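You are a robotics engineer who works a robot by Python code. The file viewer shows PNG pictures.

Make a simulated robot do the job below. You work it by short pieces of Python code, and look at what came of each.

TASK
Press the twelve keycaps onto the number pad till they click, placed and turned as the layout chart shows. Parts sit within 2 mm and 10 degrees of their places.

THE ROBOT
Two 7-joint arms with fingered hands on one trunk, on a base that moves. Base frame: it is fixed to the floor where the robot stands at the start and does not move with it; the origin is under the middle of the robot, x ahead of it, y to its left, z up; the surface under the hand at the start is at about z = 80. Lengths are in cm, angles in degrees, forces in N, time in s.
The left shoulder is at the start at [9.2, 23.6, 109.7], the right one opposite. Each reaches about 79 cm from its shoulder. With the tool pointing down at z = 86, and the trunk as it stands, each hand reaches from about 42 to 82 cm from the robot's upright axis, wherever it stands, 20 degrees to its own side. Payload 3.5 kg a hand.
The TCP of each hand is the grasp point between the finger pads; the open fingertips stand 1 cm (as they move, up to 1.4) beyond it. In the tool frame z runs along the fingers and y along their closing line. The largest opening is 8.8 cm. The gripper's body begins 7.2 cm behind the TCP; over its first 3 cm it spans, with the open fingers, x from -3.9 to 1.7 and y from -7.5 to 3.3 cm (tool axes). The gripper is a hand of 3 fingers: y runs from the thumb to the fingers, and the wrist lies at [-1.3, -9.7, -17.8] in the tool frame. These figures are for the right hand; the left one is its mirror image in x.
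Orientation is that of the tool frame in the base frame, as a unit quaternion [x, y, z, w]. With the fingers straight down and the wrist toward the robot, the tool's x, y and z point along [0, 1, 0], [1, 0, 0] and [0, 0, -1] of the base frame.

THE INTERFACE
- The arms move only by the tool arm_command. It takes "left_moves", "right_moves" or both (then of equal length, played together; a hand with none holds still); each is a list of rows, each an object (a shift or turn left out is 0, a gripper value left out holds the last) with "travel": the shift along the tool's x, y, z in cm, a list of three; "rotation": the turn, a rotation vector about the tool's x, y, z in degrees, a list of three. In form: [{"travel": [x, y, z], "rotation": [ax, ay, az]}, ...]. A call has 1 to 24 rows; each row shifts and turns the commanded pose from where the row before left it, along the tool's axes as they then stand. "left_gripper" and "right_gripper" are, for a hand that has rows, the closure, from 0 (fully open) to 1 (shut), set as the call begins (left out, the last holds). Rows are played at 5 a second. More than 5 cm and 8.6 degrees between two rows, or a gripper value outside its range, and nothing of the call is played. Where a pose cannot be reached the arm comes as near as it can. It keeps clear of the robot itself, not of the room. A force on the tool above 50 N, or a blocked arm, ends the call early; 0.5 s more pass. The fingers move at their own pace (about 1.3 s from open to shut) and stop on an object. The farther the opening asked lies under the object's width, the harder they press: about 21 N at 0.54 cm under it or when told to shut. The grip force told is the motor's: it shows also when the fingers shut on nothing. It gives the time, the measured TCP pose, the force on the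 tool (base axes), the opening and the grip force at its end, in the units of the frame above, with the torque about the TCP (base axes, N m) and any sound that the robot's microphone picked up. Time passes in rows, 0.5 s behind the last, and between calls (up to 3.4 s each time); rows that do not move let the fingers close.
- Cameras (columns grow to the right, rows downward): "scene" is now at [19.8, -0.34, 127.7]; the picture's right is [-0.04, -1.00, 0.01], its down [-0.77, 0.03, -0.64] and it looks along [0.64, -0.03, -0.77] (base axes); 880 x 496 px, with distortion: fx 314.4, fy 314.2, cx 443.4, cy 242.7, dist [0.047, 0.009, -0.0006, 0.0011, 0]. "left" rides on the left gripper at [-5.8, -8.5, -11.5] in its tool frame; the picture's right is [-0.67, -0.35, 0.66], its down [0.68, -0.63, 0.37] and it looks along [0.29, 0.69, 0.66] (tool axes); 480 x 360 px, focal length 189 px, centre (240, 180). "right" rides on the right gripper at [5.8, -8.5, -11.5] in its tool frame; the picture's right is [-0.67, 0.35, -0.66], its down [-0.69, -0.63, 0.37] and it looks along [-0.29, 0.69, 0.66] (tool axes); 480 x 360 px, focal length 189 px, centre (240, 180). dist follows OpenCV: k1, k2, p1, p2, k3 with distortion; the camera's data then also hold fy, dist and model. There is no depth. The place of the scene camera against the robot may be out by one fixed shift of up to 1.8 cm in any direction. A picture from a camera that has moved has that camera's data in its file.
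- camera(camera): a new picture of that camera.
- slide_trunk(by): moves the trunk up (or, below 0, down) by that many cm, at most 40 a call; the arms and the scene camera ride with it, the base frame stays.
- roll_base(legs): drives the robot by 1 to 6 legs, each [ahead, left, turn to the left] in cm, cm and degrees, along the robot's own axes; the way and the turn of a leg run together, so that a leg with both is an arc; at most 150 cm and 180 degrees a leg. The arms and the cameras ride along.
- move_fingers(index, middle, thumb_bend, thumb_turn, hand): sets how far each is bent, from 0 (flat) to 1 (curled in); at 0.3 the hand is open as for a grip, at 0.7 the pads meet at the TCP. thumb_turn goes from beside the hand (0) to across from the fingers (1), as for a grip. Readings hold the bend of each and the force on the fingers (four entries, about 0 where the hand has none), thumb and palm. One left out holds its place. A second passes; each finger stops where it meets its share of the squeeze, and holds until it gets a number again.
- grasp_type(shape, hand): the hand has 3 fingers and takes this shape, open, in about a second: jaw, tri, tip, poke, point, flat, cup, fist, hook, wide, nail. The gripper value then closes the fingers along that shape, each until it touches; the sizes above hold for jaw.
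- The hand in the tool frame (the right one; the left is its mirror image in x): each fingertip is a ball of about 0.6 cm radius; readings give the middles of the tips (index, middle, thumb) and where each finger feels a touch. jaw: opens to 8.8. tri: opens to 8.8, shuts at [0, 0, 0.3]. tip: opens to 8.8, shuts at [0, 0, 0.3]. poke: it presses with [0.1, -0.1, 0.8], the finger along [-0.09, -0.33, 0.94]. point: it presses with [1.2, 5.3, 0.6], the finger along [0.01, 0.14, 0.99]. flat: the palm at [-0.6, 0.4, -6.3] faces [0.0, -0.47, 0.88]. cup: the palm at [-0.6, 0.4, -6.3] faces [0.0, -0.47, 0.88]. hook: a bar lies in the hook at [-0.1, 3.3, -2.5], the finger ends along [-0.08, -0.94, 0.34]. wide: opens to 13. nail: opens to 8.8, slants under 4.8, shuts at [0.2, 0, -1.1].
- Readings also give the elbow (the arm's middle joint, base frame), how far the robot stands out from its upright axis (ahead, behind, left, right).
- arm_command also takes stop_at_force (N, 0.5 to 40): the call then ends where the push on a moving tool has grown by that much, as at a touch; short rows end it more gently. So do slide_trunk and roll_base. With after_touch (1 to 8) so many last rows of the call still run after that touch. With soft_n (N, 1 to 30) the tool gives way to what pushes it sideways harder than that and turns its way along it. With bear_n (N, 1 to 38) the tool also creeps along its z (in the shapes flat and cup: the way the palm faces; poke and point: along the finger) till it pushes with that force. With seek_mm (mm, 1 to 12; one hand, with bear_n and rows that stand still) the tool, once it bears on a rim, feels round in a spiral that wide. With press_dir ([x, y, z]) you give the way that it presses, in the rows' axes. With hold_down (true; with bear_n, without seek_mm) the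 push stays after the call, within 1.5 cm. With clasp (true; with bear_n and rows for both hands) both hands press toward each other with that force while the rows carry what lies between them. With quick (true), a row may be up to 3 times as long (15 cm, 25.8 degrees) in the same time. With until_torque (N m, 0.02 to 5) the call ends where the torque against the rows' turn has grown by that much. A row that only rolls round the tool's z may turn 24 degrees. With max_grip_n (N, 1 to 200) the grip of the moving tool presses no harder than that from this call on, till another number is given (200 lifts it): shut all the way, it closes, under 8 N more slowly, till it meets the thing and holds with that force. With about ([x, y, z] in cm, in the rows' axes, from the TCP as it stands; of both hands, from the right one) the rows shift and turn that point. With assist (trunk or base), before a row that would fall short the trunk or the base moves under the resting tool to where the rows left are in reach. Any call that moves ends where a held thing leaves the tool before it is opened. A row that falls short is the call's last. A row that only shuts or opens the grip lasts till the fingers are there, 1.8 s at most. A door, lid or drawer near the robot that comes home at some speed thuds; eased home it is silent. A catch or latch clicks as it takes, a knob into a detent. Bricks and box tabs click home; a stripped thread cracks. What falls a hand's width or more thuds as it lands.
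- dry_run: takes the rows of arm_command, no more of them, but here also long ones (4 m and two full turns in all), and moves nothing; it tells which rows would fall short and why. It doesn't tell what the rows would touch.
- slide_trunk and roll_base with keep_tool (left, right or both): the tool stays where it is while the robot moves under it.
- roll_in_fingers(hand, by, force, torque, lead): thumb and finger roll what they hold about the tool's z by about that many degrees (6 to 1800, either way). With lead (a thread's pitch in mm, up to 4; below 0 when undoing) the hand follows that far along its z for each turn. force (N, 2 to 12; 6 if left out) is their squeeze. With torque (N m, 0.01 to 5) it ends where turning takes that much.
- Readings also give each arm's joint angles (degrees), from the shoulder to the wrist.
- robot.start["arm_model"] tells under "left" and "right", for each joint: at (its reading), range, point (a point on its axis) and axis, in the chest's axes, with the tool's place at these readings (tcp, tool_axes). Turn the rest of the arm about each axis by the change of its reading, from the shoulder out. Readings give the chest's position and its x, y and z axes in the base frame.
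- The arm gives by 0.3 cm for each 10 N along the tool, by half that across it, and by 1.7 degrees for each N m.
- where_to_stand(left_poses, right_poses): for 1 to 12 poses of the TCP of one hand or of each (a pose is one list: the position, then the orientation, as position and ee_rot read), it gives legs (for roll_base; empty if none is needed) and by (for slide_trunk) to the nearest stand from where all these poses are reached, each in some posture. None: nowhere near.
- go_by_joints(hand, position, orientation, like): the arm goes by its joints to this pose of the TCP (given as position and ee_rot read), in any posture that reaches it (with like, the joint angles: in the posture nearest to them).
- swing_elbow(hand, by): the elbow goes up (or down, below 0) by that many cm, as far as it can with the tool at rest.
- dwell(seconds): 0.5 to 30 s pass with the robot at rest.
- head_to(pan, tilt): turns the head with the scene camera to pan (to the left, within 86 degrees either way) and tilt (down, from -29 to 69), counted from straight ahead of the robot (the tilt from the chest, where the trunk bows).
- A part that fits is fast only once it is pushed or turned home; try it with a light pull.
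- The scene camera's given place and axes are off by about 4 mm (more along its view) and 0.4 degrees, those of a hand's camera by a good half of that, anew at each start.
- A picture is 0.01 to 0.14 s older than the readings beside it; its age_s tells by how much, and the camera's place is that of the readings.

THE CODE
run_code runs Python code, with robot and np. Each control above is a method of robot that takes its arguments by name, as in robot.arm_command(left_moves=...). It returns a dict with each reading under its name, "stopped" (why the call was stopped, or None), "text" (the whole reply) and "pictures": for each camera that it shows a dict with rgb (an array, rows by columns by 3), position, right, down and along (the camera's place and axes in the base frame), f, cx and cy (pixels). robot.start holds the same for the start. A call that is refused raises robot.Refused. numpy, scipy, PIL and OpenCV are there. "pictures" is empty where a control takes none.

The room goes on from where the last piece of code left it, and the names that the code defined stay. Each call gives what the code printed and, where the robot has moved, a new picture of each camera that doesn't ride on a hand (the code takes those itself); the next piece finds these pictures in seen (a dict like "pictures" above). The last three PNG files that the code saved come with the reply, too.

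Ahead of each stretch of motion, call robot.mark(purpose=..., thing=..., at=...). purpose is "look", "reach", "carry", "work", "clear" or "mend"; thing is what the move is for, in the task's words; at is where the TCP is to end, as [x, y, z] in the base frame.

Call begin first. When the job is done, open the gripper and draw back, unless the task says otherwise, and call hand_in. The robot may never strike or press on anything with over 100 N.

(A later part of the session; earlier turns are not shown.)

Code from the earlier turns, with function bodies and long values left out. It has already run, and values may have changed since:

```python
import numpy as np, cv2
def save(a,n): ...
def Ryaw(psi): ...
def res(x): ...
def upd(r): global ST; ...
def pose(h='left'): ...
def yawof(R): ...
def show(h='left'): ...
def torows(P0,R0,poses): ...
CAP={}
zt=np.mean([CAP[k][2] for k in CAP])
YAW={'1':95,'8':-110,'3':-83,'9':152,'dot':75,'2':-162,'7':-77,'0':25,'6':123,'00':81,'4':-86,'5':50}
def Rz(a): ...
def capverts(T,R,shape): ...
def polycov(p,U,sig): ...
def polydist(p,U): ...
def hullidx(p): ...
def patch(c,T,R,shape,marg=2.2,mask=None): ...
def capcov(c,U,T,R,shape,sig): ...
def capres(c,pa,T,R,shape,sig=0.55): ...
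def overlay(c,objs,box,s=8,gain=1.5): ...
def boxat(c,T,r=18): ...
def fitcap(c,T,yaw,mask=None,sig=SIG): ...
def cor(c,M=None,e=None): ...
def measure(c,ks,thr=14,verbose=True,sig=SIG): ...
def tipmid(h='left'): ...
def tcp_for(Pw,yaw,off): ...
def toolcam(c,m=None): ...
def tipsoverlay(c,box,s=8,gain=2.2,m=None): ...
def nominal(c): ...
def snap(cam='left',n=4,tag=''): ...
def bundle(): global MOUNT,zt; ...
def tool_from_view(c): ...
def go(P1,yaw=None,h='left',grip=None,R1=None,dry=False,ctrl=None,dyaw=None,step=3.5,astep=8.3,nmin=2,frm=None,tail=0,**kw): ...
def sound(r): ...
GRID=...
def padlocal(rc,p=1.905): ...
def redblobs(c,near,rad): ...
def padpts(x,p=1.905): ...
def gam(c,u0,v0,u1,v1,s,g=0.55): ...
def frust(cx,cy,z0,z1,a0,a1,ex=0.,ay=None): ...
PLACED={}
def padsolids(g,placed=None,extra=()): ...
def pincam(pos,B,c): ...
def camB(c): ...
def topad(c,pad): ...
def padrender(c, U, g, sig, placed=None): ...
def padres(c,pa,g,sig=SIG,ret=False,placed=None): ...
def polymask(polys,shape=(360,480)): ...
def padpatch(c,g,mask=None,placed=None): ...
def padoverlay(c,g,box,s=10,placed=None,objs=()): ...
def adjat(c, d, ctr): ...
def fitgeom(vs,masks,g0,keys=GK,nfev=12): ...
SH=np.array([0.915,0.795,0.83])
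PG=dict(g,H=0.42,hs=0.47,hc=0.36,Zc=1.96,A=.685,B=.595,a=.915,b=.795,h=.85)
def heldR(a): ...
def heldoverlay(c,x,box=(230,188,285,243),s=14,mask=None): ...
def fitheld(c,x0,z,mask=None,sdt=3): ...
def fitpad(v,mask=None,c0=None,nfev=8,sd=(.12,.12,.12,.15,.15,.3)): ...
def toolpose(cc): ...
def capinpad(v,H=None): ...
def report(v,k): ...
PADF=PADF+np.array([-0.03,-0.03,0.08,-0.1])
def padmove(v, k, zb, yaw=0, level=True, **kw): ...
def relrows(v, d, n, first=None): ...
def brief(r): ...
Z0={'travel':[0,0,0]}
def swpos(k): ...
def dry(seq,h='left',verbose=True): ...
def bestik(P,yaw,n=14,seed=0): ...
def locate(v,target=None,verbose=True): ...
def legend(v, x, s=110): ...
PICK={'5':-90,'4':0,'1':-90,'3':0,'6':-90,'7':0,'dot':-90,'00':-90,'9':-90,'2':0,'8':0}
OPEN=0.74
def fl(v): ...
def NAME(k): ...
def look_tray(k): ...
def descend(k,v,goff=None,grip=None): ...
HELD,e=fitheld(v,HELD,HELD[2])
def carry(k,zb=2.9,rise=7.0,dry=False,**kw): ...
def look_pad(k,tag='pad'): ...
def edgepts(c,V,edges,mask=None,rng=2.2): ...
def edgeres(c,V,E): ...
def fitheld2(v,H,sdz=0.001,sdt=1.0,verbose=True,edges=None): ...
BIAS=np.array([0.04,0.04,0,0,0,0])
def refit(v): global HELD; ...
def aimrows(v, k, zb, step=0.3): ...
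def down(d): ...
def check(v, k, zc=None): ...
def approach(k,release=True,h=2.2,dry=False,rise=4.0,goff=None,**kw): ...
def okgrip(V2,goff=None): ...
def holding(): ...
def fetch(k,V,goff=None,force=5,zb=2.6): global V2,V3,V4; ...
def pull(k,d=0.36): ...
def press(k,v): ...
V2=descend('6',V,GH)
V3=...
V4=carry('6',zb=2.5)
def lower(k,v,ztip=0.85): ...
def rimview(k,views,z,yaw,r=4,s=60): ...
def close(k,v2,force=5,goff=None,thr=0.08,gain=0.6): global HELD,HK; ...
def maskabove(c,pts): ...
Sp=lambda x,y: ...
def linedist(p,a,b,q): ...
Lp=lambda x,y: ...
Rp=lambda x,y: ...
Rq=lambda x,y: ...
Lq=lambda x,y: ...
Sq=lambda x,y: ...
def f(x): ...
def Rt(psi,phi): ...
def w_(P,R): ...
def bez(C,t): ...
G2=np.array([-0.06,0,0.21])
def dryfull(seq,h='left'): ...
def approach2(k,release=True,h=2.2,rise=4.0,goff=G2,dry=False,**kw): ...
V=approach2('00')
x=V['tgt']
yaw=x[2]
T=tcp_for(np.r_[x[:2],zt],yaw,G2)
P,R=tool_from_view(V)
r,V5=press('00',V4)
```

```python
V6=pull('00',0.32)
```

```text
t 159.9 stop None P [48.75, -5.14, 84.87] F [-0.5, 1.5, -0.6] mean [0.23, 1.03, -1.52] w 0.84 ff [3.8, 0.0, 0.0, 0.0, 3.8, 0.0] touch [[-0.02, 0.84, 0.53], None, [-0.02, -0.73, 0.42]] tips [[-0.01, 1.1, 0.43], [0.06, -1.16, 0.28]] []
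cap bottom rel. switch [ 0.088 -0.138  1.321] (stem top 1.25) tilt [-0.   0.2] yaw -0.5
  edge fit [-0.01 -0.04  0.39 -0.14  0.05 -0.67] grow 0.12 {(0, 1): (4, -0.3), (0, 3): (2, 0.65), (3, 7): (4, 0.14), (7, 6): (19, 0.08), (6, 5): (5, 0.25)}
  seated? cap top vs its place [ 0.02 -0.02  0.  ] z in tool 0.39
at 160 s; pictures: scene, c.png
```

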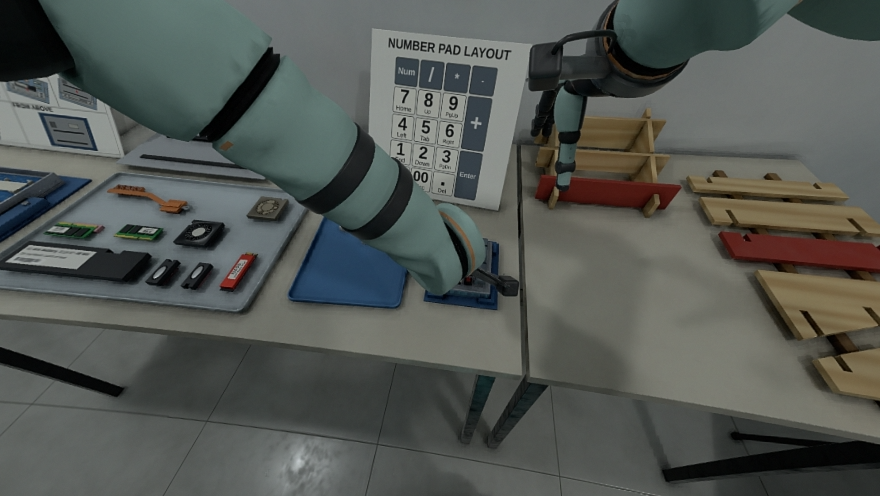

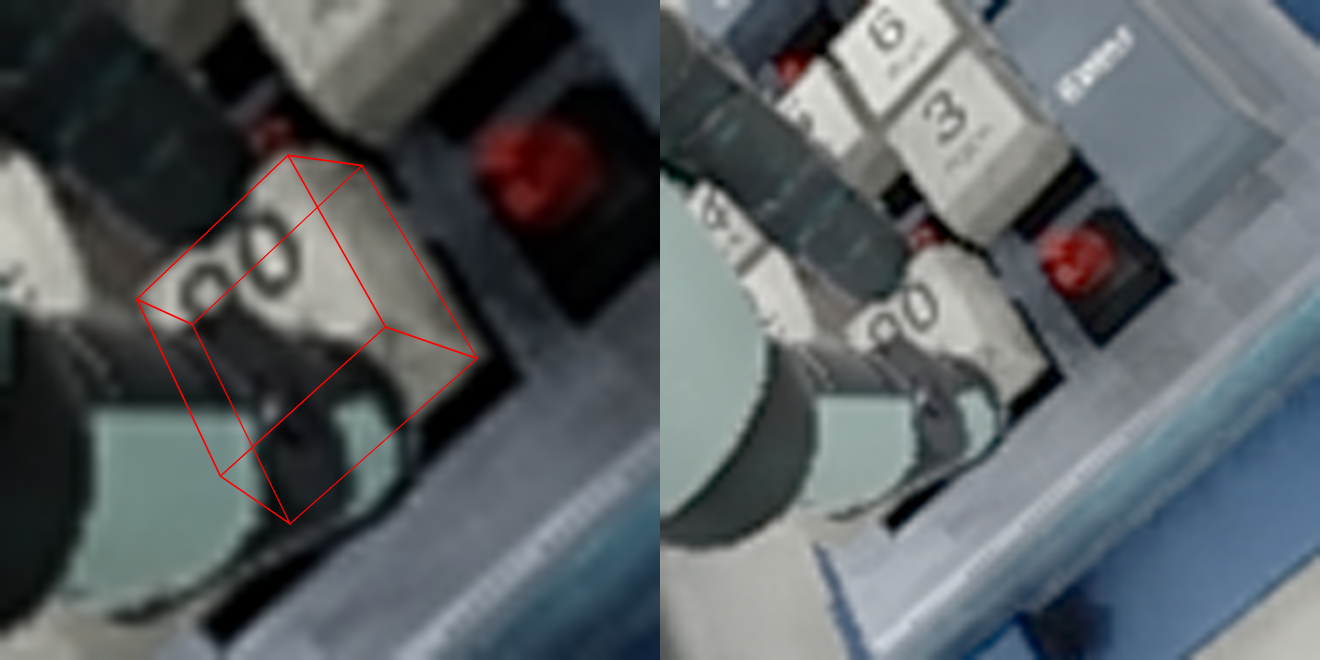

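```python
PLACED['00']=1
V=approach('dot',goff=G2)
```

```text
15 every row is in reach
t 164.4 stop None P [60.0, 11.47, 83.79] F [-0.5, 0.5, 0.7] mean None w 2.04 ff [0.0, 0.0, 0.1, 0.0, 0.1, 0.1] touch None tips [[0.08, 1.81, 0.41], [-0.04, -1.77, 0.31]] []
  used ['2'] e [ 0.01  0.02  0.    0.01 -0.    0.01] rms 0.11
  target dot shift [ 0.    0.   -0.28] res 6.8
  cap in tool [-0.18 -0.07  2.43] yaw err 0.2
at 164 s; pictures: scene, a.png, b.png
```

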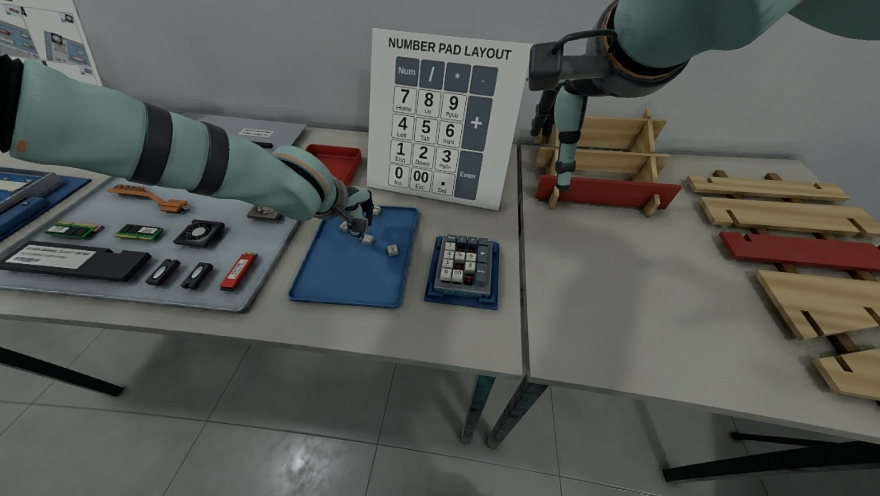

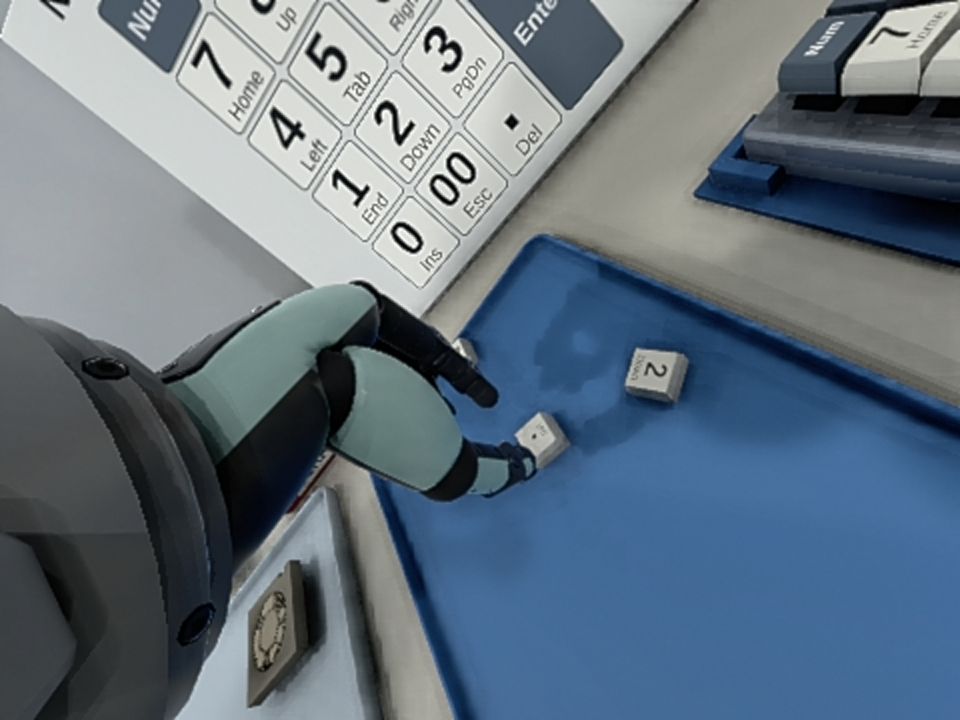

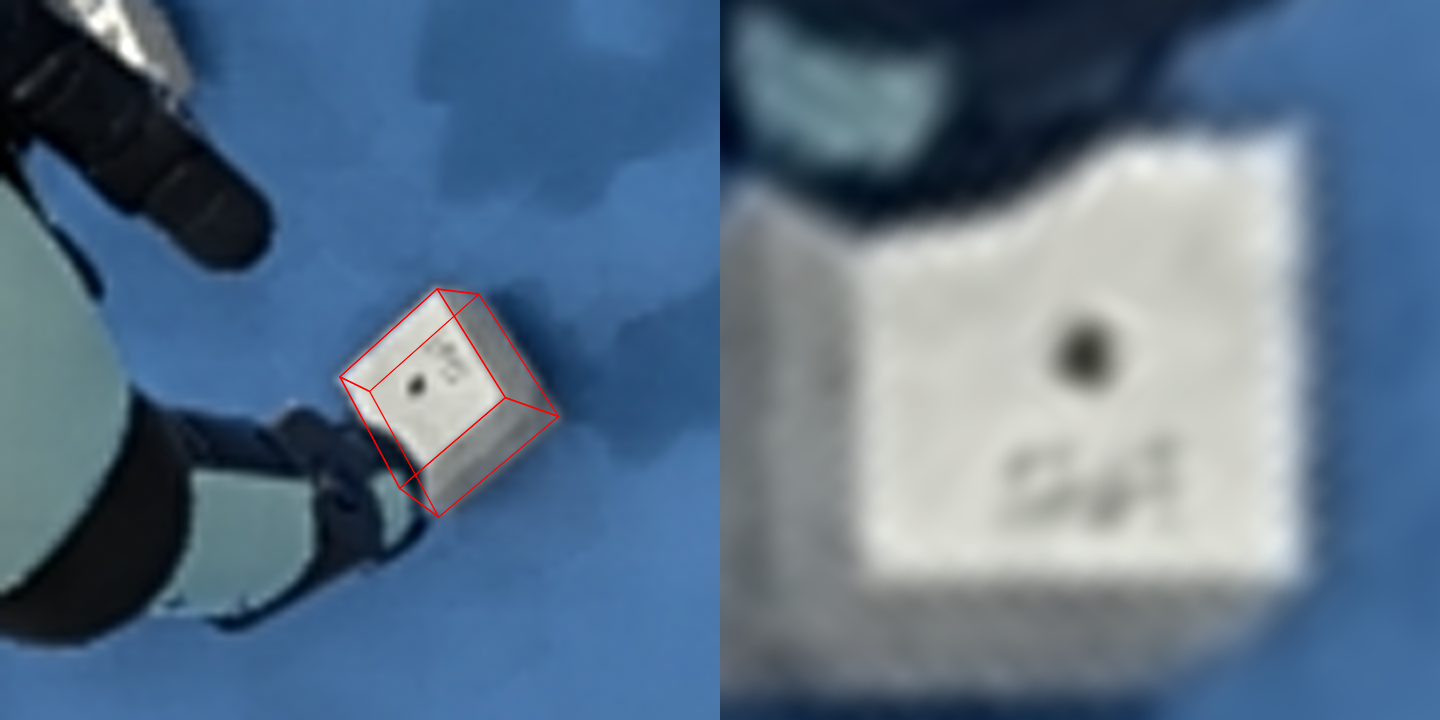

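```python
Vdot=V
fetch('dot',V,G2,3,zb=2.5)
```

```text
t 165.8 stop None P [59.94, 11.35, 81.55] F [-0.1, -0.3, 0.5] mean None w 2.04 ff [0.0, 0.1, 0.0, 0.1, 0.0, 0.0] touch None tips [[0.08, 1.81, 0.41], [-0.04, -1.77, 0.31]] []
  used ['2'] e [ 0.06  0.09  0.02  0.04 -0.03  0.04] rms 0.51
  target dot shift [-0.02 -0.02 -0.29] res 8.4
  cap in tool [-0.06 -0.04  0.16] yaw err 0.5 tilt [ 0.  -0.1]
t 166.7 stop None P [59.94, 11.36, 81.56] F [-0.7, -1.1, 0.4] mean [0.08, 0.01, 0.07] w 1.18 ff [3.3, 0.0, 0.0, 0.0, 3.4, 0.0] touch [[0.02, 0.62, 0.34], None, [0.02, -0.88, 0.39]] tips [[0.05, 1.14, 0.36], [-0.05, -1.45, 0.28]] []
  used ['2'] e [ 0.05  0.07  0.02  0.03 -0.02  0.03] rms 0.37
  z in tool 0.16 expected 0.16
  edge fit [-0.08 -0.08  0.14  0.04  0.06  0.41] grow 0.21 {(0, 1): (5, 0.27), (0, 3): (2, 0.38), (3, 7): (4, 0.13), (7, 6): (20, 0.22), (6, 5): (5, 0.14)}
14 every row is in reach
t 169.8 stop None P [48.45, -7.04, 85.83] F [-0.1, 0.1, -0.7] mean None w 1.16 ff [3.0, 0.0, 0.1, 0.1, 3.0, 0.0] touch [[-0.07, 0.66, 0.5], None, [0.05, -0.87, 0.45]] tips [[0.05, 1.14, 0.36], [-0.05, -1.45, 0.28]] []
  pad fit [ 0.244  0.084 -0.146  0.235  0.015 -0.384] 0.38
cap bottom rel. switch [ 0.027 -0.05   2.276] (stem top 1.25) tilt [-0.1 -0.5] yaw -90.8
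  edge fit [-0.1  -0.13  0.14 -0.05  0.02  0.75] grow 0.19 {(0, 1): (5, 0.18), (0, 3): (2, 0.5), (3, 7): (4, 0.18), (7, 6): (20, 0.19), (6, 5): (5, 0.13)}
cap bottom rel. switch [1.100e-02 1.000e-03 2.276e+00] (stem top 1.25) tilt [-0.1 -0.5] yaw -91.2
at 170 s; pictures: scene, c.png, a.png, b.png
```

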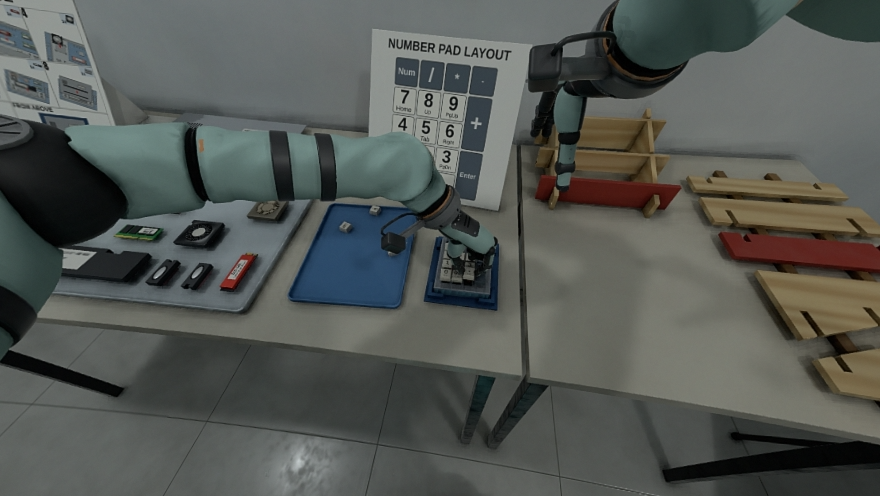

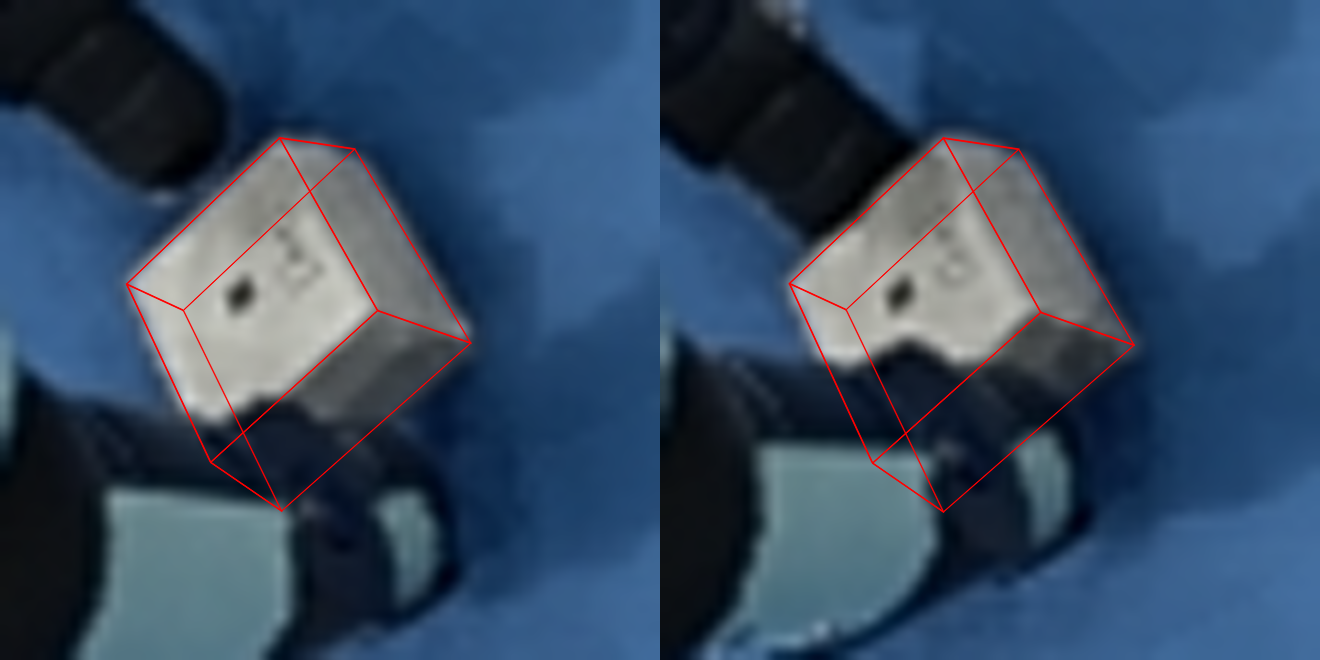

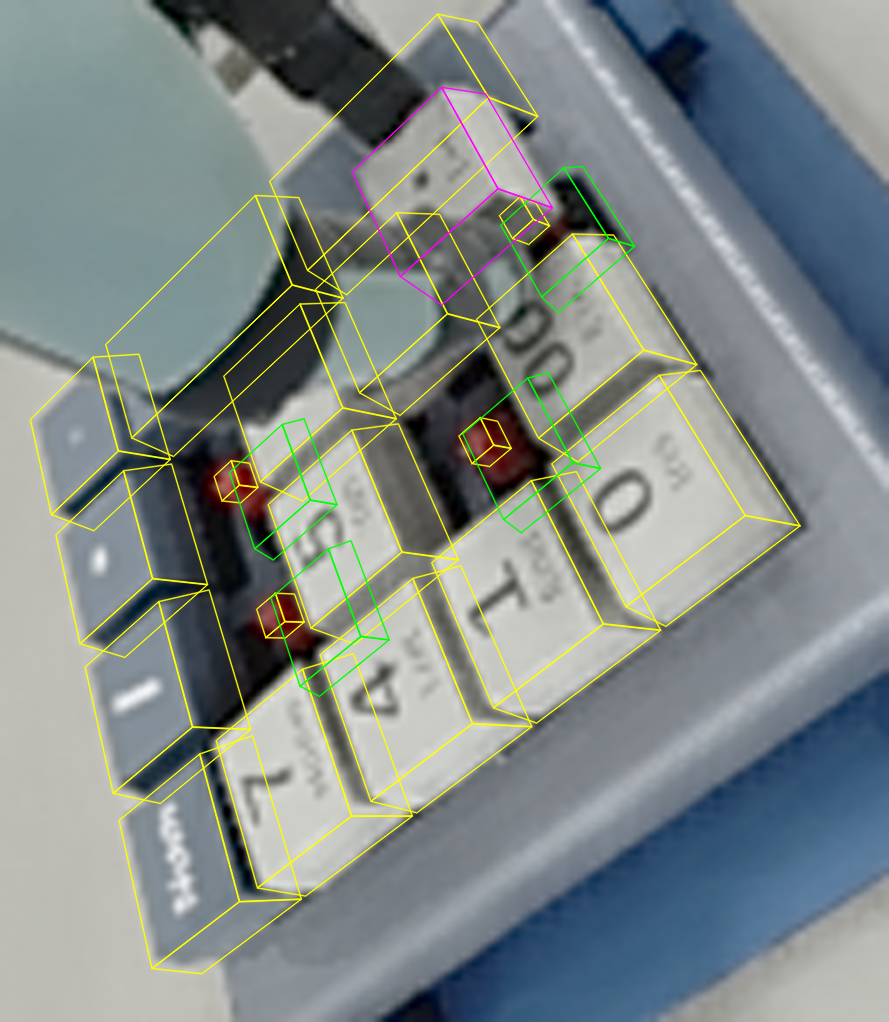

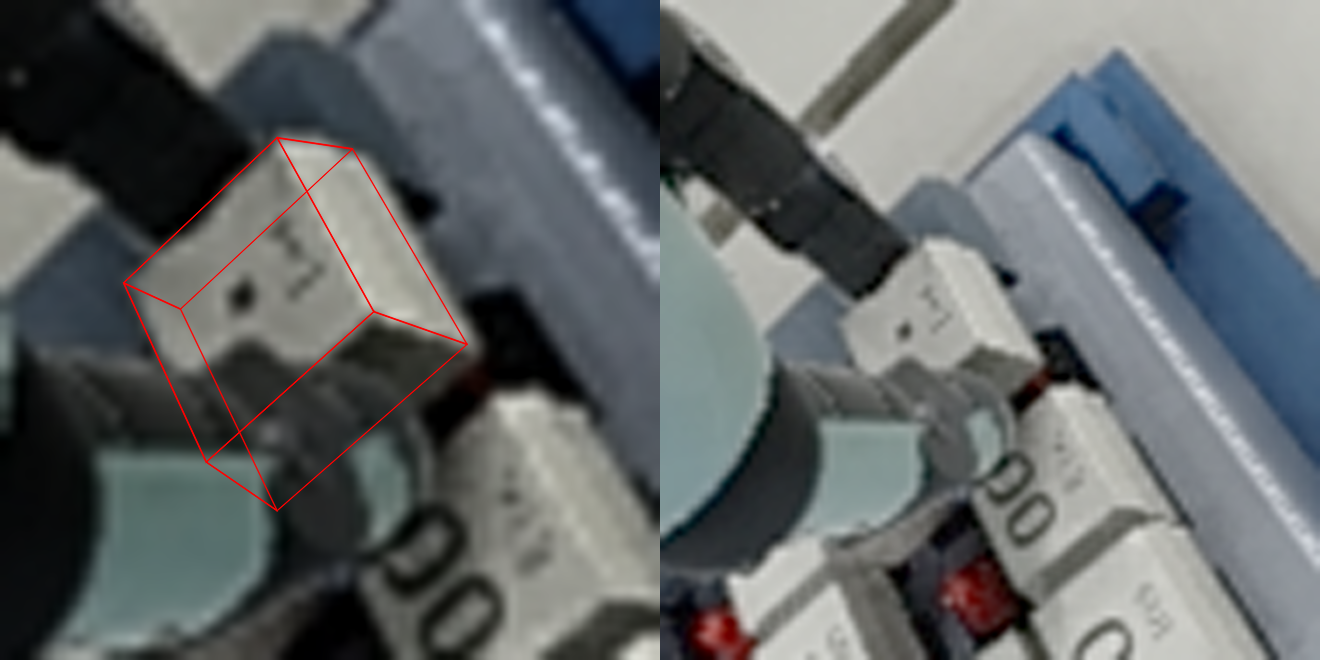

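```python
V5=lower('dot',V4,0.95)
```

```text
move [-0.01  0.01 -0.34] [-0.5  0.1  1.2]
t 170.8 stop None P [48.55, -7.05, 85.57] F [-0.4, 0.2, 0.1] mean [0.38, 0.07, 0.07] w 1.16 ff [3.0, 0.1, 0.1, 0.0, 3.1, 0.0] touch [[-0.03, 0.71, 0.34], None, [0.02, -0.87, 0.39]] tips [[0.05, 1.14, 0.36], [-0.05, -1.45, 0.28]] []
  pad fit [ 0.21  0.11 -0.18  0.24 -0.01 -0.38] 0.39
cap bottom rel. switch [0.091 0.042 1.925] (stem top 1.25) tilt [-0.  0.] yaw -90.0
  edge fit [-0.1  -0.09  0.14  0.21 -0.04  0.22] grow 0.18 {(0, 1): (5, 0.3), (0, 3): (2, 0.19), (3, 7): (4, -0.04), (7, 6): (20, 0.23), (6, 5): (3, -0.13)}
  by edges [0.09 0.01 1.92]
at 171 s; pictures: scene, b.png
```

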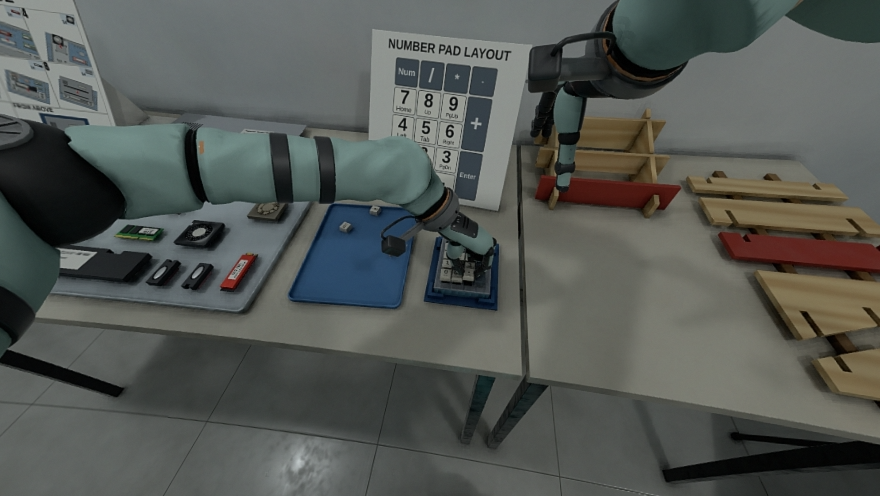

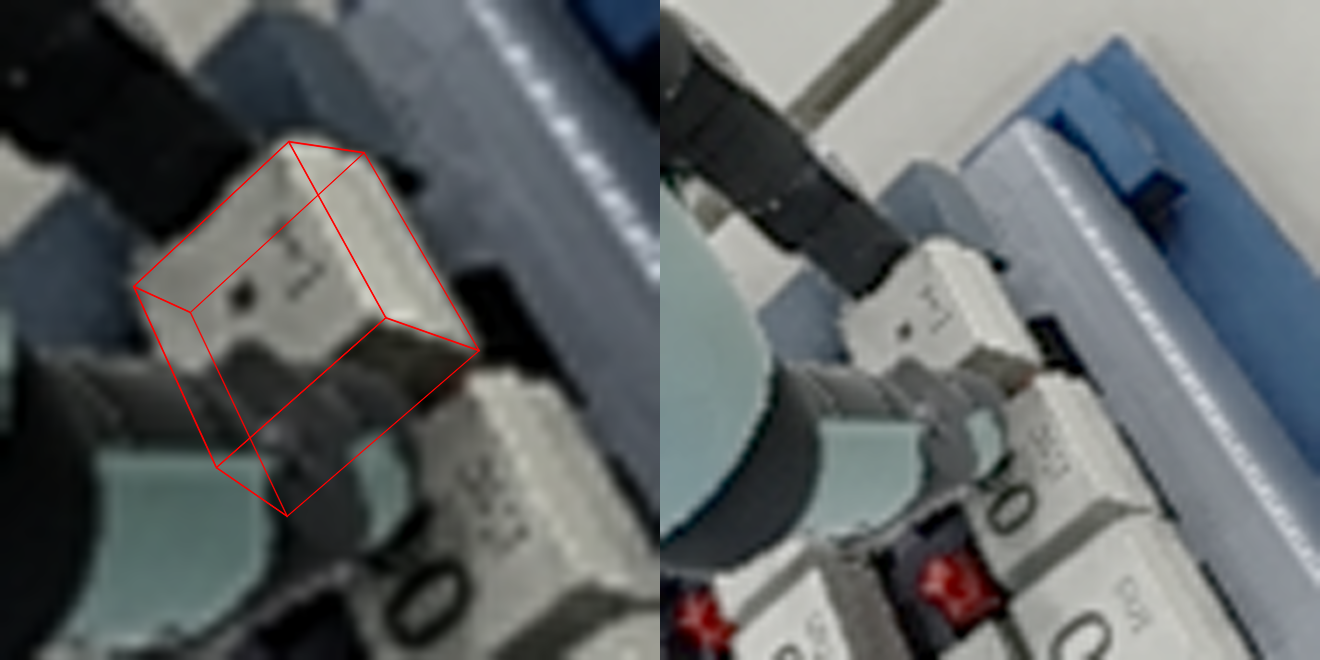

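```python
def centre(k,v,d):
    r=upd(robot.arm_command(left_moves=relrows(v,d,1)+[Z0]*2,stop_at_force=2.5));brief(r)
    v=snap(tag='low'+k,n=8);cc,dd,e=fitpad(v);report(v,k)
    H=fitheld2(v,HELD)+BIAS;print('  by edges',(capinpad(v,np.r_[H[:3],0,0,H[5]])[2]-padlocal(GRID[k])).round(2))
    save(np.hstack([heldoverlay(v,HELD-BIAS,s=12),cv2.resize(gam(v,215,165,310,260,7),(660,660))]),'b.png');return v
V5=centre('dot',V5,[-0.075,-0.02,-0.03])
```

```text
t 171.6 stop None P [48.55, -7.14, 85.44] F [0.5, -0.3, 0.2] mean [0.12, 0.04, 0.05] w 1.16 ff [3.0, 0.0, 0.0, 0.0, 3.0, 0.0] touch [[-0.05, 0.62, 0.37], None, [0.02, -0.94, 0.41]] tips [[0.05, 1.14, 0.36], [-0.05, -1.45, 0.28]] []
cap bottom rel. switch [-0.007 -0.     1.876] (stem top 1.25) tilt [-0.1 -0. ] yaw -90.0
  edge fit [-0.1  -0.12  0.14 -0.02  0.05  0.54] grow 0.22 {(0, 1): (5, 0.29), (0, 3): (2, 0.38), (3, 7): (4, 0.13), (7, 6): (20, 0.24), (6, 5): (5, 0.16)}
  by edges [-0.   -0.01  1.88]
at 172 s; pictures: scene, b.png
```

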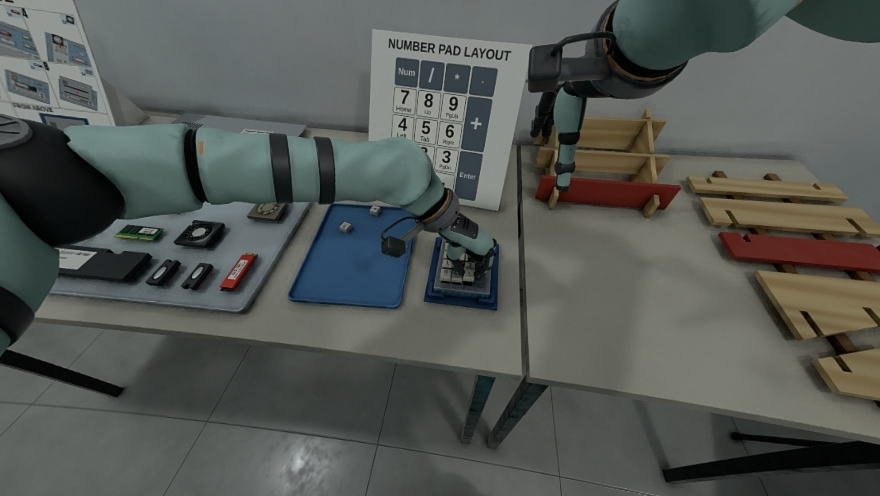

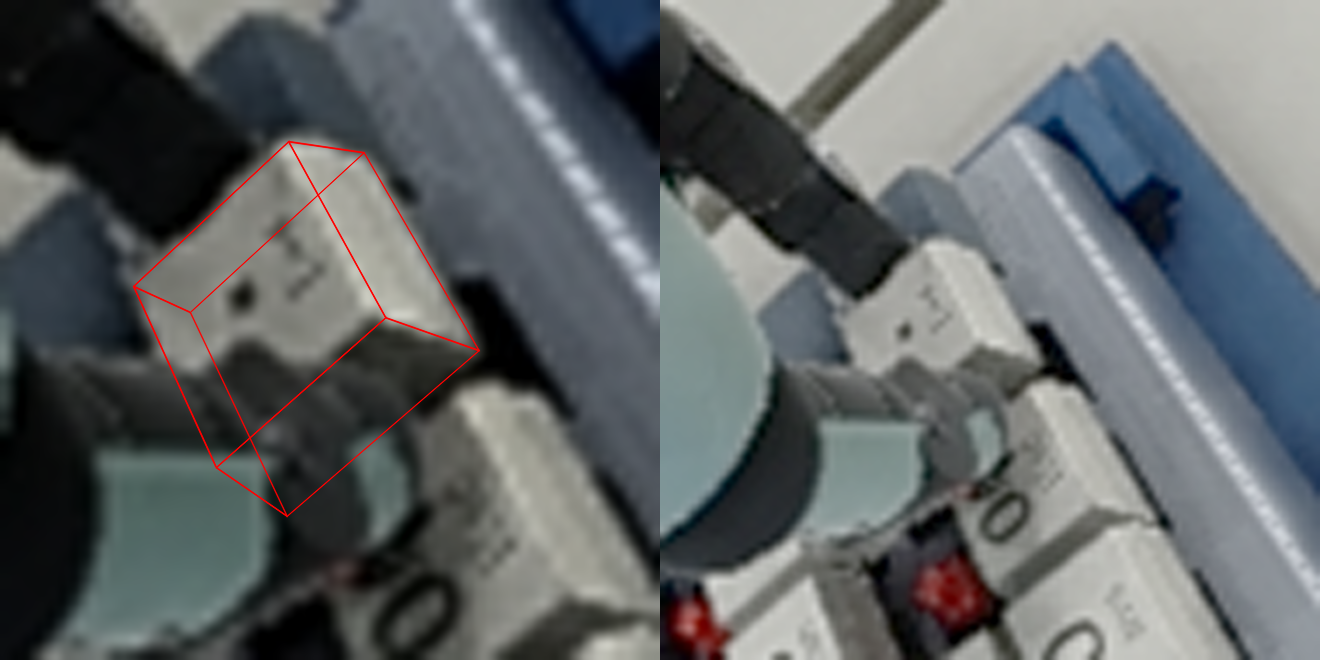

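```python
def letgo(k):
    r=upd(robot.arm_command(left_moves=[Z0,down(-0.25),down(-0.35),Z0],left_gripper=0.76));brief(r)
    v=snap(tag='drop'+k,n=8);cc,d,e=fitpad(v);P,R=toolpose(cc);print('tool rel. switch',(P-padlocal(GRID[k])).round(2))
    check(v,k,2.06);return v
V6=letgo('dot')
```

```text
t 173.7 stop None P [48.48, -7.11, 86.26] F [0.4, 0.4, -0.7] mean None w 1.96 ff [0.0, 0.0, 0.0, 0.0, 0.0, 0.0] touch None tips [[0.03, 1.6, 0.44], [0.02, -1.64, 0.27]] []
tool rel. switch [ 0.13 -0.09  3.57]
  edge fit [-0.09 -0.12  1.51  0.22 -0.07  0.06] grow 0.01 {(0, 1): (5, -0.22), (0, 3): (2, 0.14), (3, 7): (4, -0.18), (7, 6): (19, 0.02), (6, 5): (5, -0.08)}
  seated? cap top vs its place [ 0.08 -0.01  0.  ] z in tool 1.51
at 174 s; pictures: scene, b.png
```

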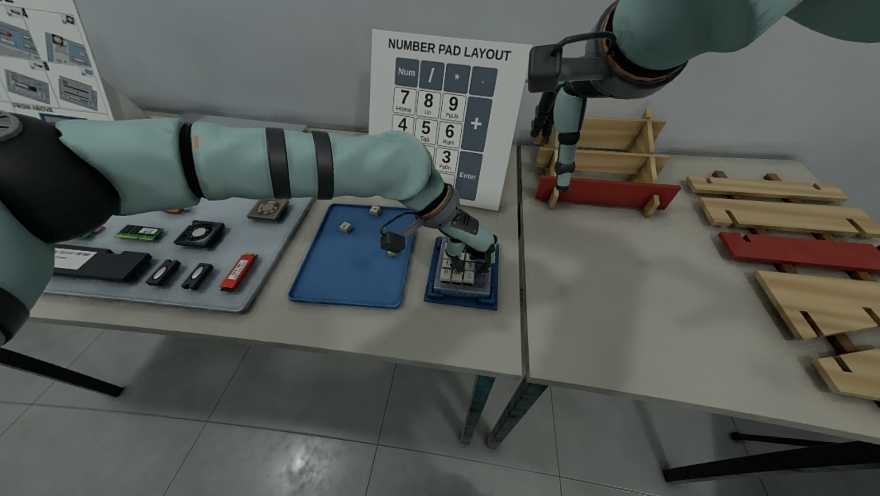

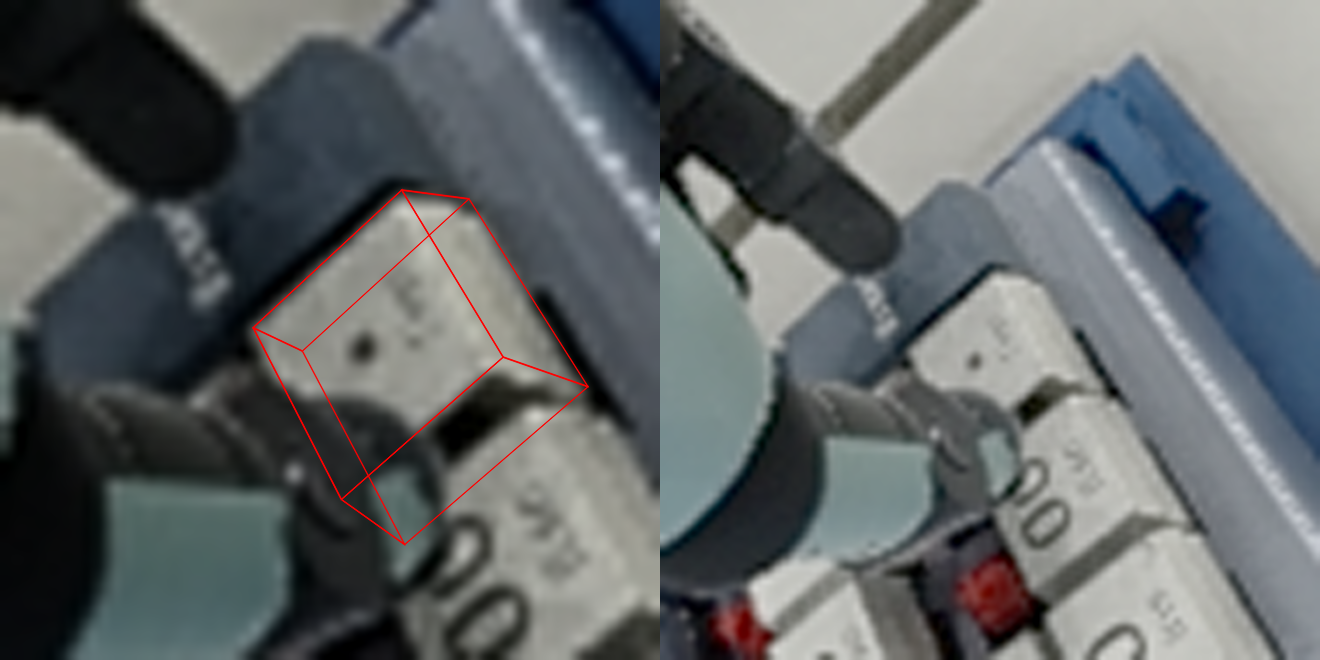

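```python
def push(k,v,F=7):
    P,R=toolpose(v['pc']);d=padlocal(GRID[k])-(P+R@[-0.03,-0.03,0]);d[2]=0
    dz=P[2]-0.95-PG['Zc']+0.45;n=int(np.ceil(dz/0.15))
    rows=[{'travel':fl(R.T@d)},Z0]+[down(dz/n)]*n+[Z0]*2
    robot.mark(purpose='work',thing='keycap '+NAME(k),at=fl(swpos(k)+[0,0,2.9]))
    r=upd(robot.arm_command(left_moves=rows,left_gripper=1.0,max_grip_n=10,stop_at_force=F));brief(r)
    v=snap(tag='push'+k,n=8);cc,d,e=fitpad(v);P,R=toolpose(cc);print('tool rel. switch',(P-padlocal(GRID[k])).round(2))
    check(v,k);return v
V7=push('dot',V6)
```

```text
t 176.3 stop stopped in row 11 (left hand): the force on the tool changed by as much as was asked; the commanded pose now lies on the row's line, as far along as the tool got P [48.37, -7.08, 85.35] F [-0.4, -0.6, 1.2] mean None w 0.0 ff [0.0, 0.1, 0.0, 0.0, 0.1, 0.0] touch None tips [[-0.21, 0.17, 0.32], [0.23, -0.35, 0.24]] ['heard: snap']
tool rel. switch [ 0.01 -0.13  2.8 ]
  edge fit [-0.   -0.2   0.84  0.27 -0.07  0.42] grow 0.04 {(0, 1): (4, -0.22), (0, 3): (2, 0.06), (3, 7): (4, -0.15), (7, 6): (20, 0.06), (6, 5): (4, -0.26)}
  seated? cap top vs its place [0.05 0.03 0.  ] z in tool 0.84
at 178 s; pictures: scene, b.png
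```

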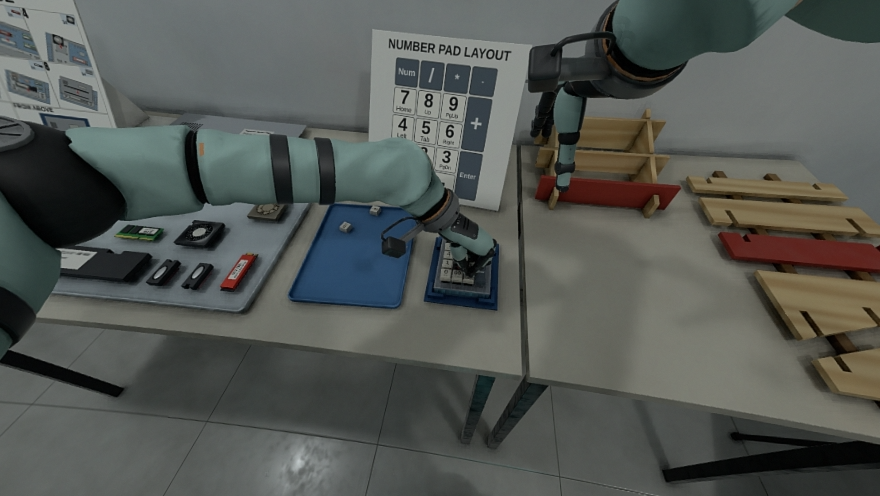

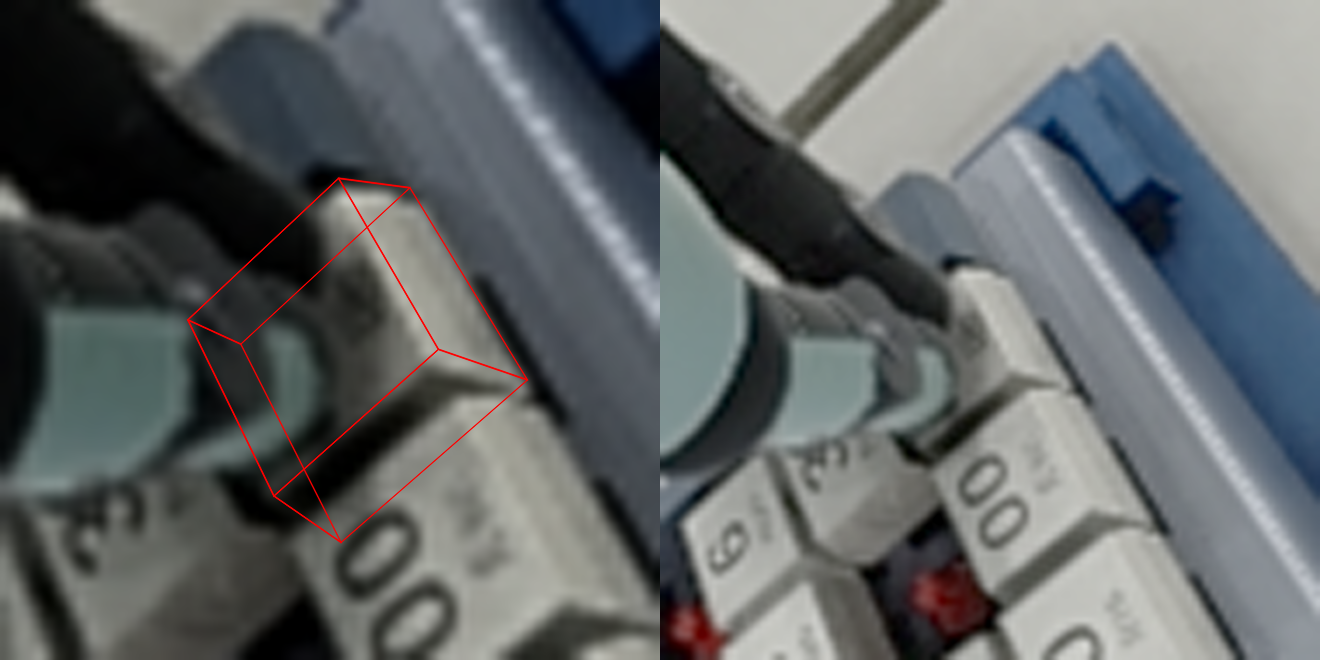

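```python
PLACED['dot']=1
V=approach2('9',release=False)
```

```text
24 7.0417500281484 every row is in reach
t 184.0 stop None P [63.44, 16.15, 83.91] F [0.0, 0.5, 0.0] mean None w 2.01 ff [0.1, 0.1, 0.0, 0.0, 0.0, 0.1] touch None tips [[-0.09, 1.69, 0.45], [0.02, -1.78, 0.2]] []
[38.53, 22.85, 117.89] [117.6, 28.1, -128.8, 70.7, 117.9, -81.1, 149.1]
  used ['8'] e [ 0.08 -0.06 -0.   -0.03 -0.04 -0.03] rms 0.54
  target 9 shift [-0.02 -0.04 -1.21] res 9.2
  cap in tool [ 0.1  -0.11  2.32] yaw err 1.1
at 184 s; pictures: scene, a.png, b.png
```

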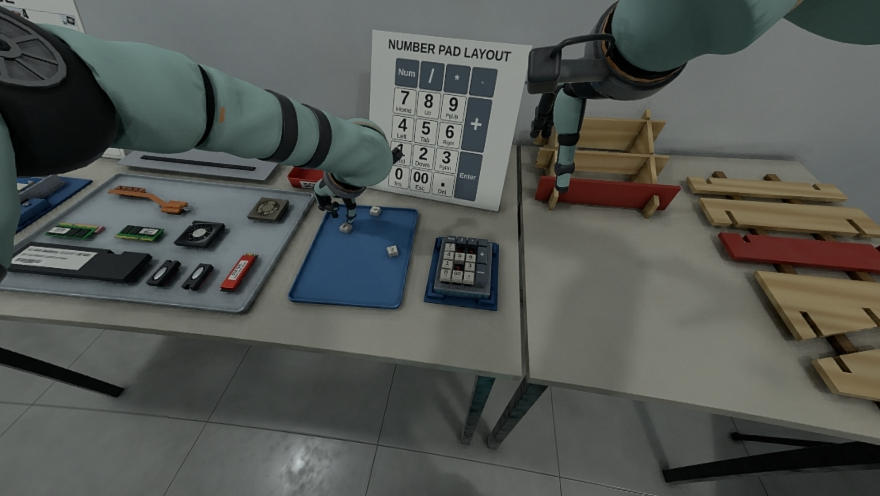

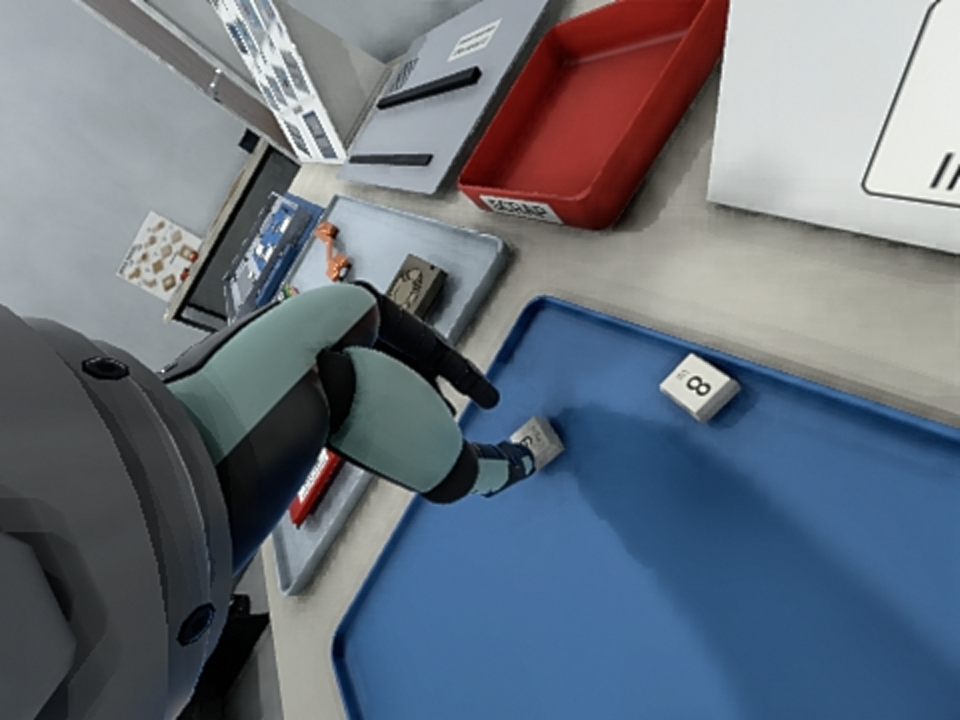

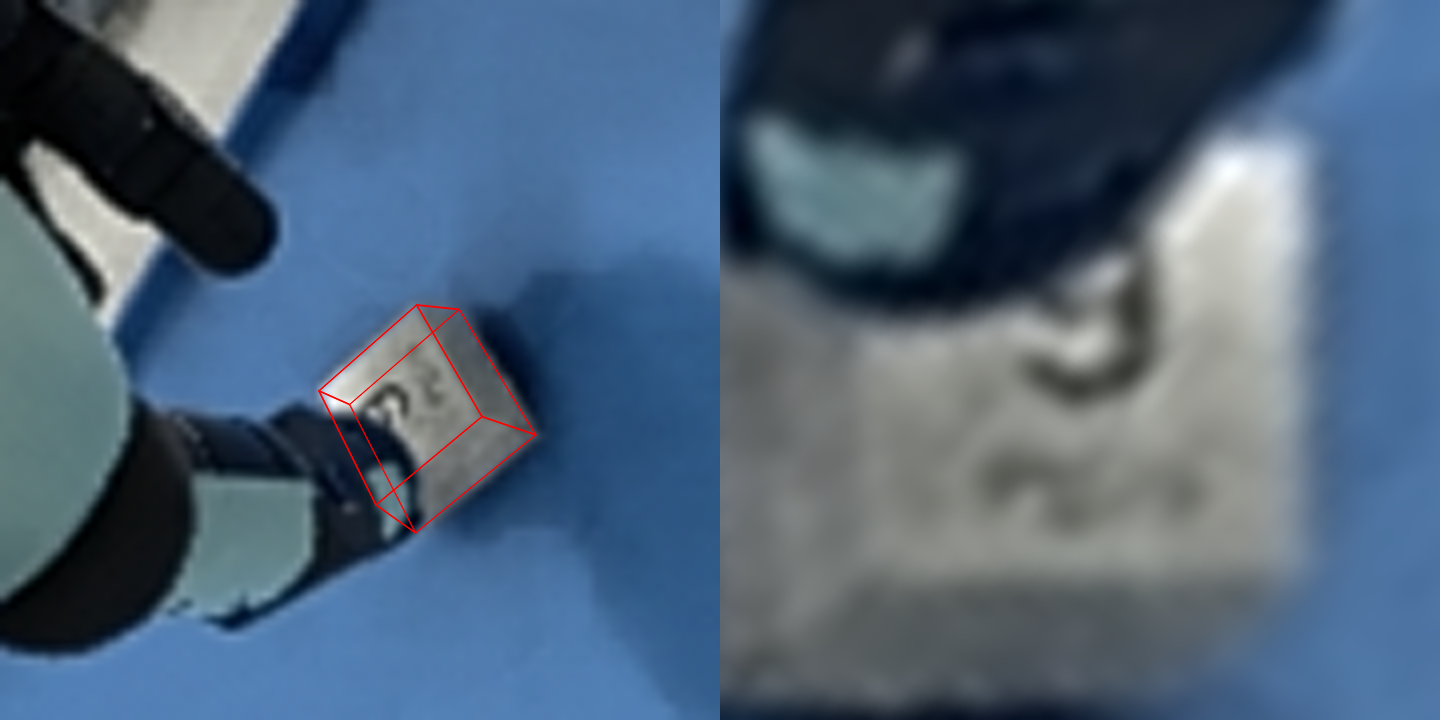

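```python
V9=V
def carry2(k,zb=2.5,rise=7.0,n=22):
    yaw=PADF[3]+PICK[k];P0,R0=pose();R1=Ryaw(yaw);y0=yawof(R0)
    if abs(yaw-y0)>200:y0-=360*np.sign(y0)
    T=swpos(k)+[0,0,zb]-R1@(HELD[:3]+[0,0,SH[2]])
    P1=P0+[0,0,0.8];C=[P1,P0+[0,0,rise],T+[0,0,2.8],T];ps=[(P1,R0)];n=min(22,int(np.ceil(abs(yaw-y0)/7.6))+1)
    for i in range(1,n+1):
        t=i/n;u=0.6*t+0.4*t*t*(3-2*t);w=t if i==n else min(1,i/(n-0.6))
        Q=C
        while len(Q)>1:Q=[a*(1-u)+b*u for a,b in zip(Q[:-1],Q[1:])]
        ps.append((Q[0],Ryaw(y0+(yaw-y0)*w)))
    rows=torows(P0,R0,ps)+[Z0]
    t=robot.dry_run(left_moves=rows)['text'].split('\nleft fingertips')[0];print(len(rows),t)
    if 'every row' not in t:return None
    robot.mark(purpose='carry',thing='keycap '+NAME(k),at=fl(T-[0,0,zb-1.9]))
    r=upd(robot.arm_command(left_moves=rows));brief(r)
    return look_pad(k)
def fetch2(k,V,goff=G2,force=3,zb=2.55):
    global V2,V3,V4
    V2=descend(k,V,goff)
    if not okgrip(V2,goff):print('NOT OK');save(heldoverlay(V2,np.r_[V2['ct'],0,0,0],s=12),'c.png');return
    V3=close(k,V2,force,goff)
    if not holding() or HELD[2]>0.27:print('NOT HOLDING / HIGH');return
    V4=carry2(k,zb=zb)
    if V4 is not None:refit(V4);report(V4,k)
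fetch2('9',V)
```

```text
t 185.5 stop None P [63.32, 15.96, 81.78] F [-0.9, -0.3, 0.0] mean None w 2.01 ff [0.1, 0.0, 0.0, 0.1, 0.0, 0.1] touch None tips [[-0.09, 1.69, 0.45], [0.02, -1.78, 0.2]] []
  used ['8'] e [ 0.02 -0.09 -0.04 -0.05 -0.   -0.02] rms 0.49
  target 9 shift [0.   0.04 0.08] res 6.2
  cap in tool [0.06 0.18 0.3 ] yaw err 0.1 tilt [0.2 0. ]
t 186.8 stop None P [63.38, 16.03, 81.77] F [0.1, 0.4, 1.5] mean [-0.07, 0.28, 1.18] w 1.12 ff [3.4, 0.1, 0.0, 0.1, 3.1, 0.1] touch [[-0.06, 0.72, 0.45], None, [0.01, -0.86, 0.4]] tips [[-0.1, 1.12, 0.4], [0.05, -1.42, 0.24]] []
  used ['8'] e [ 0.02 -0.04 -0.01 -0.02 -0.01 -0.01] rms 0.24
  z in tool 0.26 expected 0.21
  edge fit [-0.07 -0.03  0.23  0.1  -0.11 -0.67] grow 0.14 {(0, 1): (5, 0.15), (0, 3): (2, 0.15), (3, 7): (4, -0.06), (7, 6): (19, 0.16), (6, 5): (1, -0.75)}
24 every row is in reach
t 191.9 stop None P [54.09, -7.92, 85.99] F [-0.2, 0.3, 0.0] mean None w 1.11 ff [2.7, 0.0, 0.0, 0.0, 2.7, 0.0] touch [[-0.07, 0.7, 0.46], None, [0.05, -0.88, 0.46]] tips [[-0.1, 1.12, 0.4], [0.04, -1.23, 0.18]] []
  pad fit [ 0.125  0.016 -0.113 -0.21  -0.287 -0.551] 0.42
cap bottom rel. switch [-0.096  0.028  2.351] (stem top 1.25) tilt [-0.3  0.3] yaw -90.0
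  edge fit [-0.13 -0.15  0.23  0.07  0.06  0.93] grow 0.08 {(0, 1): (5, -0.02), (0, 3): (2, 0.32), (3, 7): (4, 0.07), (7, 6): (20, 0.06), (6, 5): (5, -0.0)}
cap bottom rel. switch [-0.154  0.152  2.35 ] (stem top 1.25) tilt [-0.3  0.3] yaw -91.6
at 192 s; pictures: scene, c.png, a.png, b.png
```

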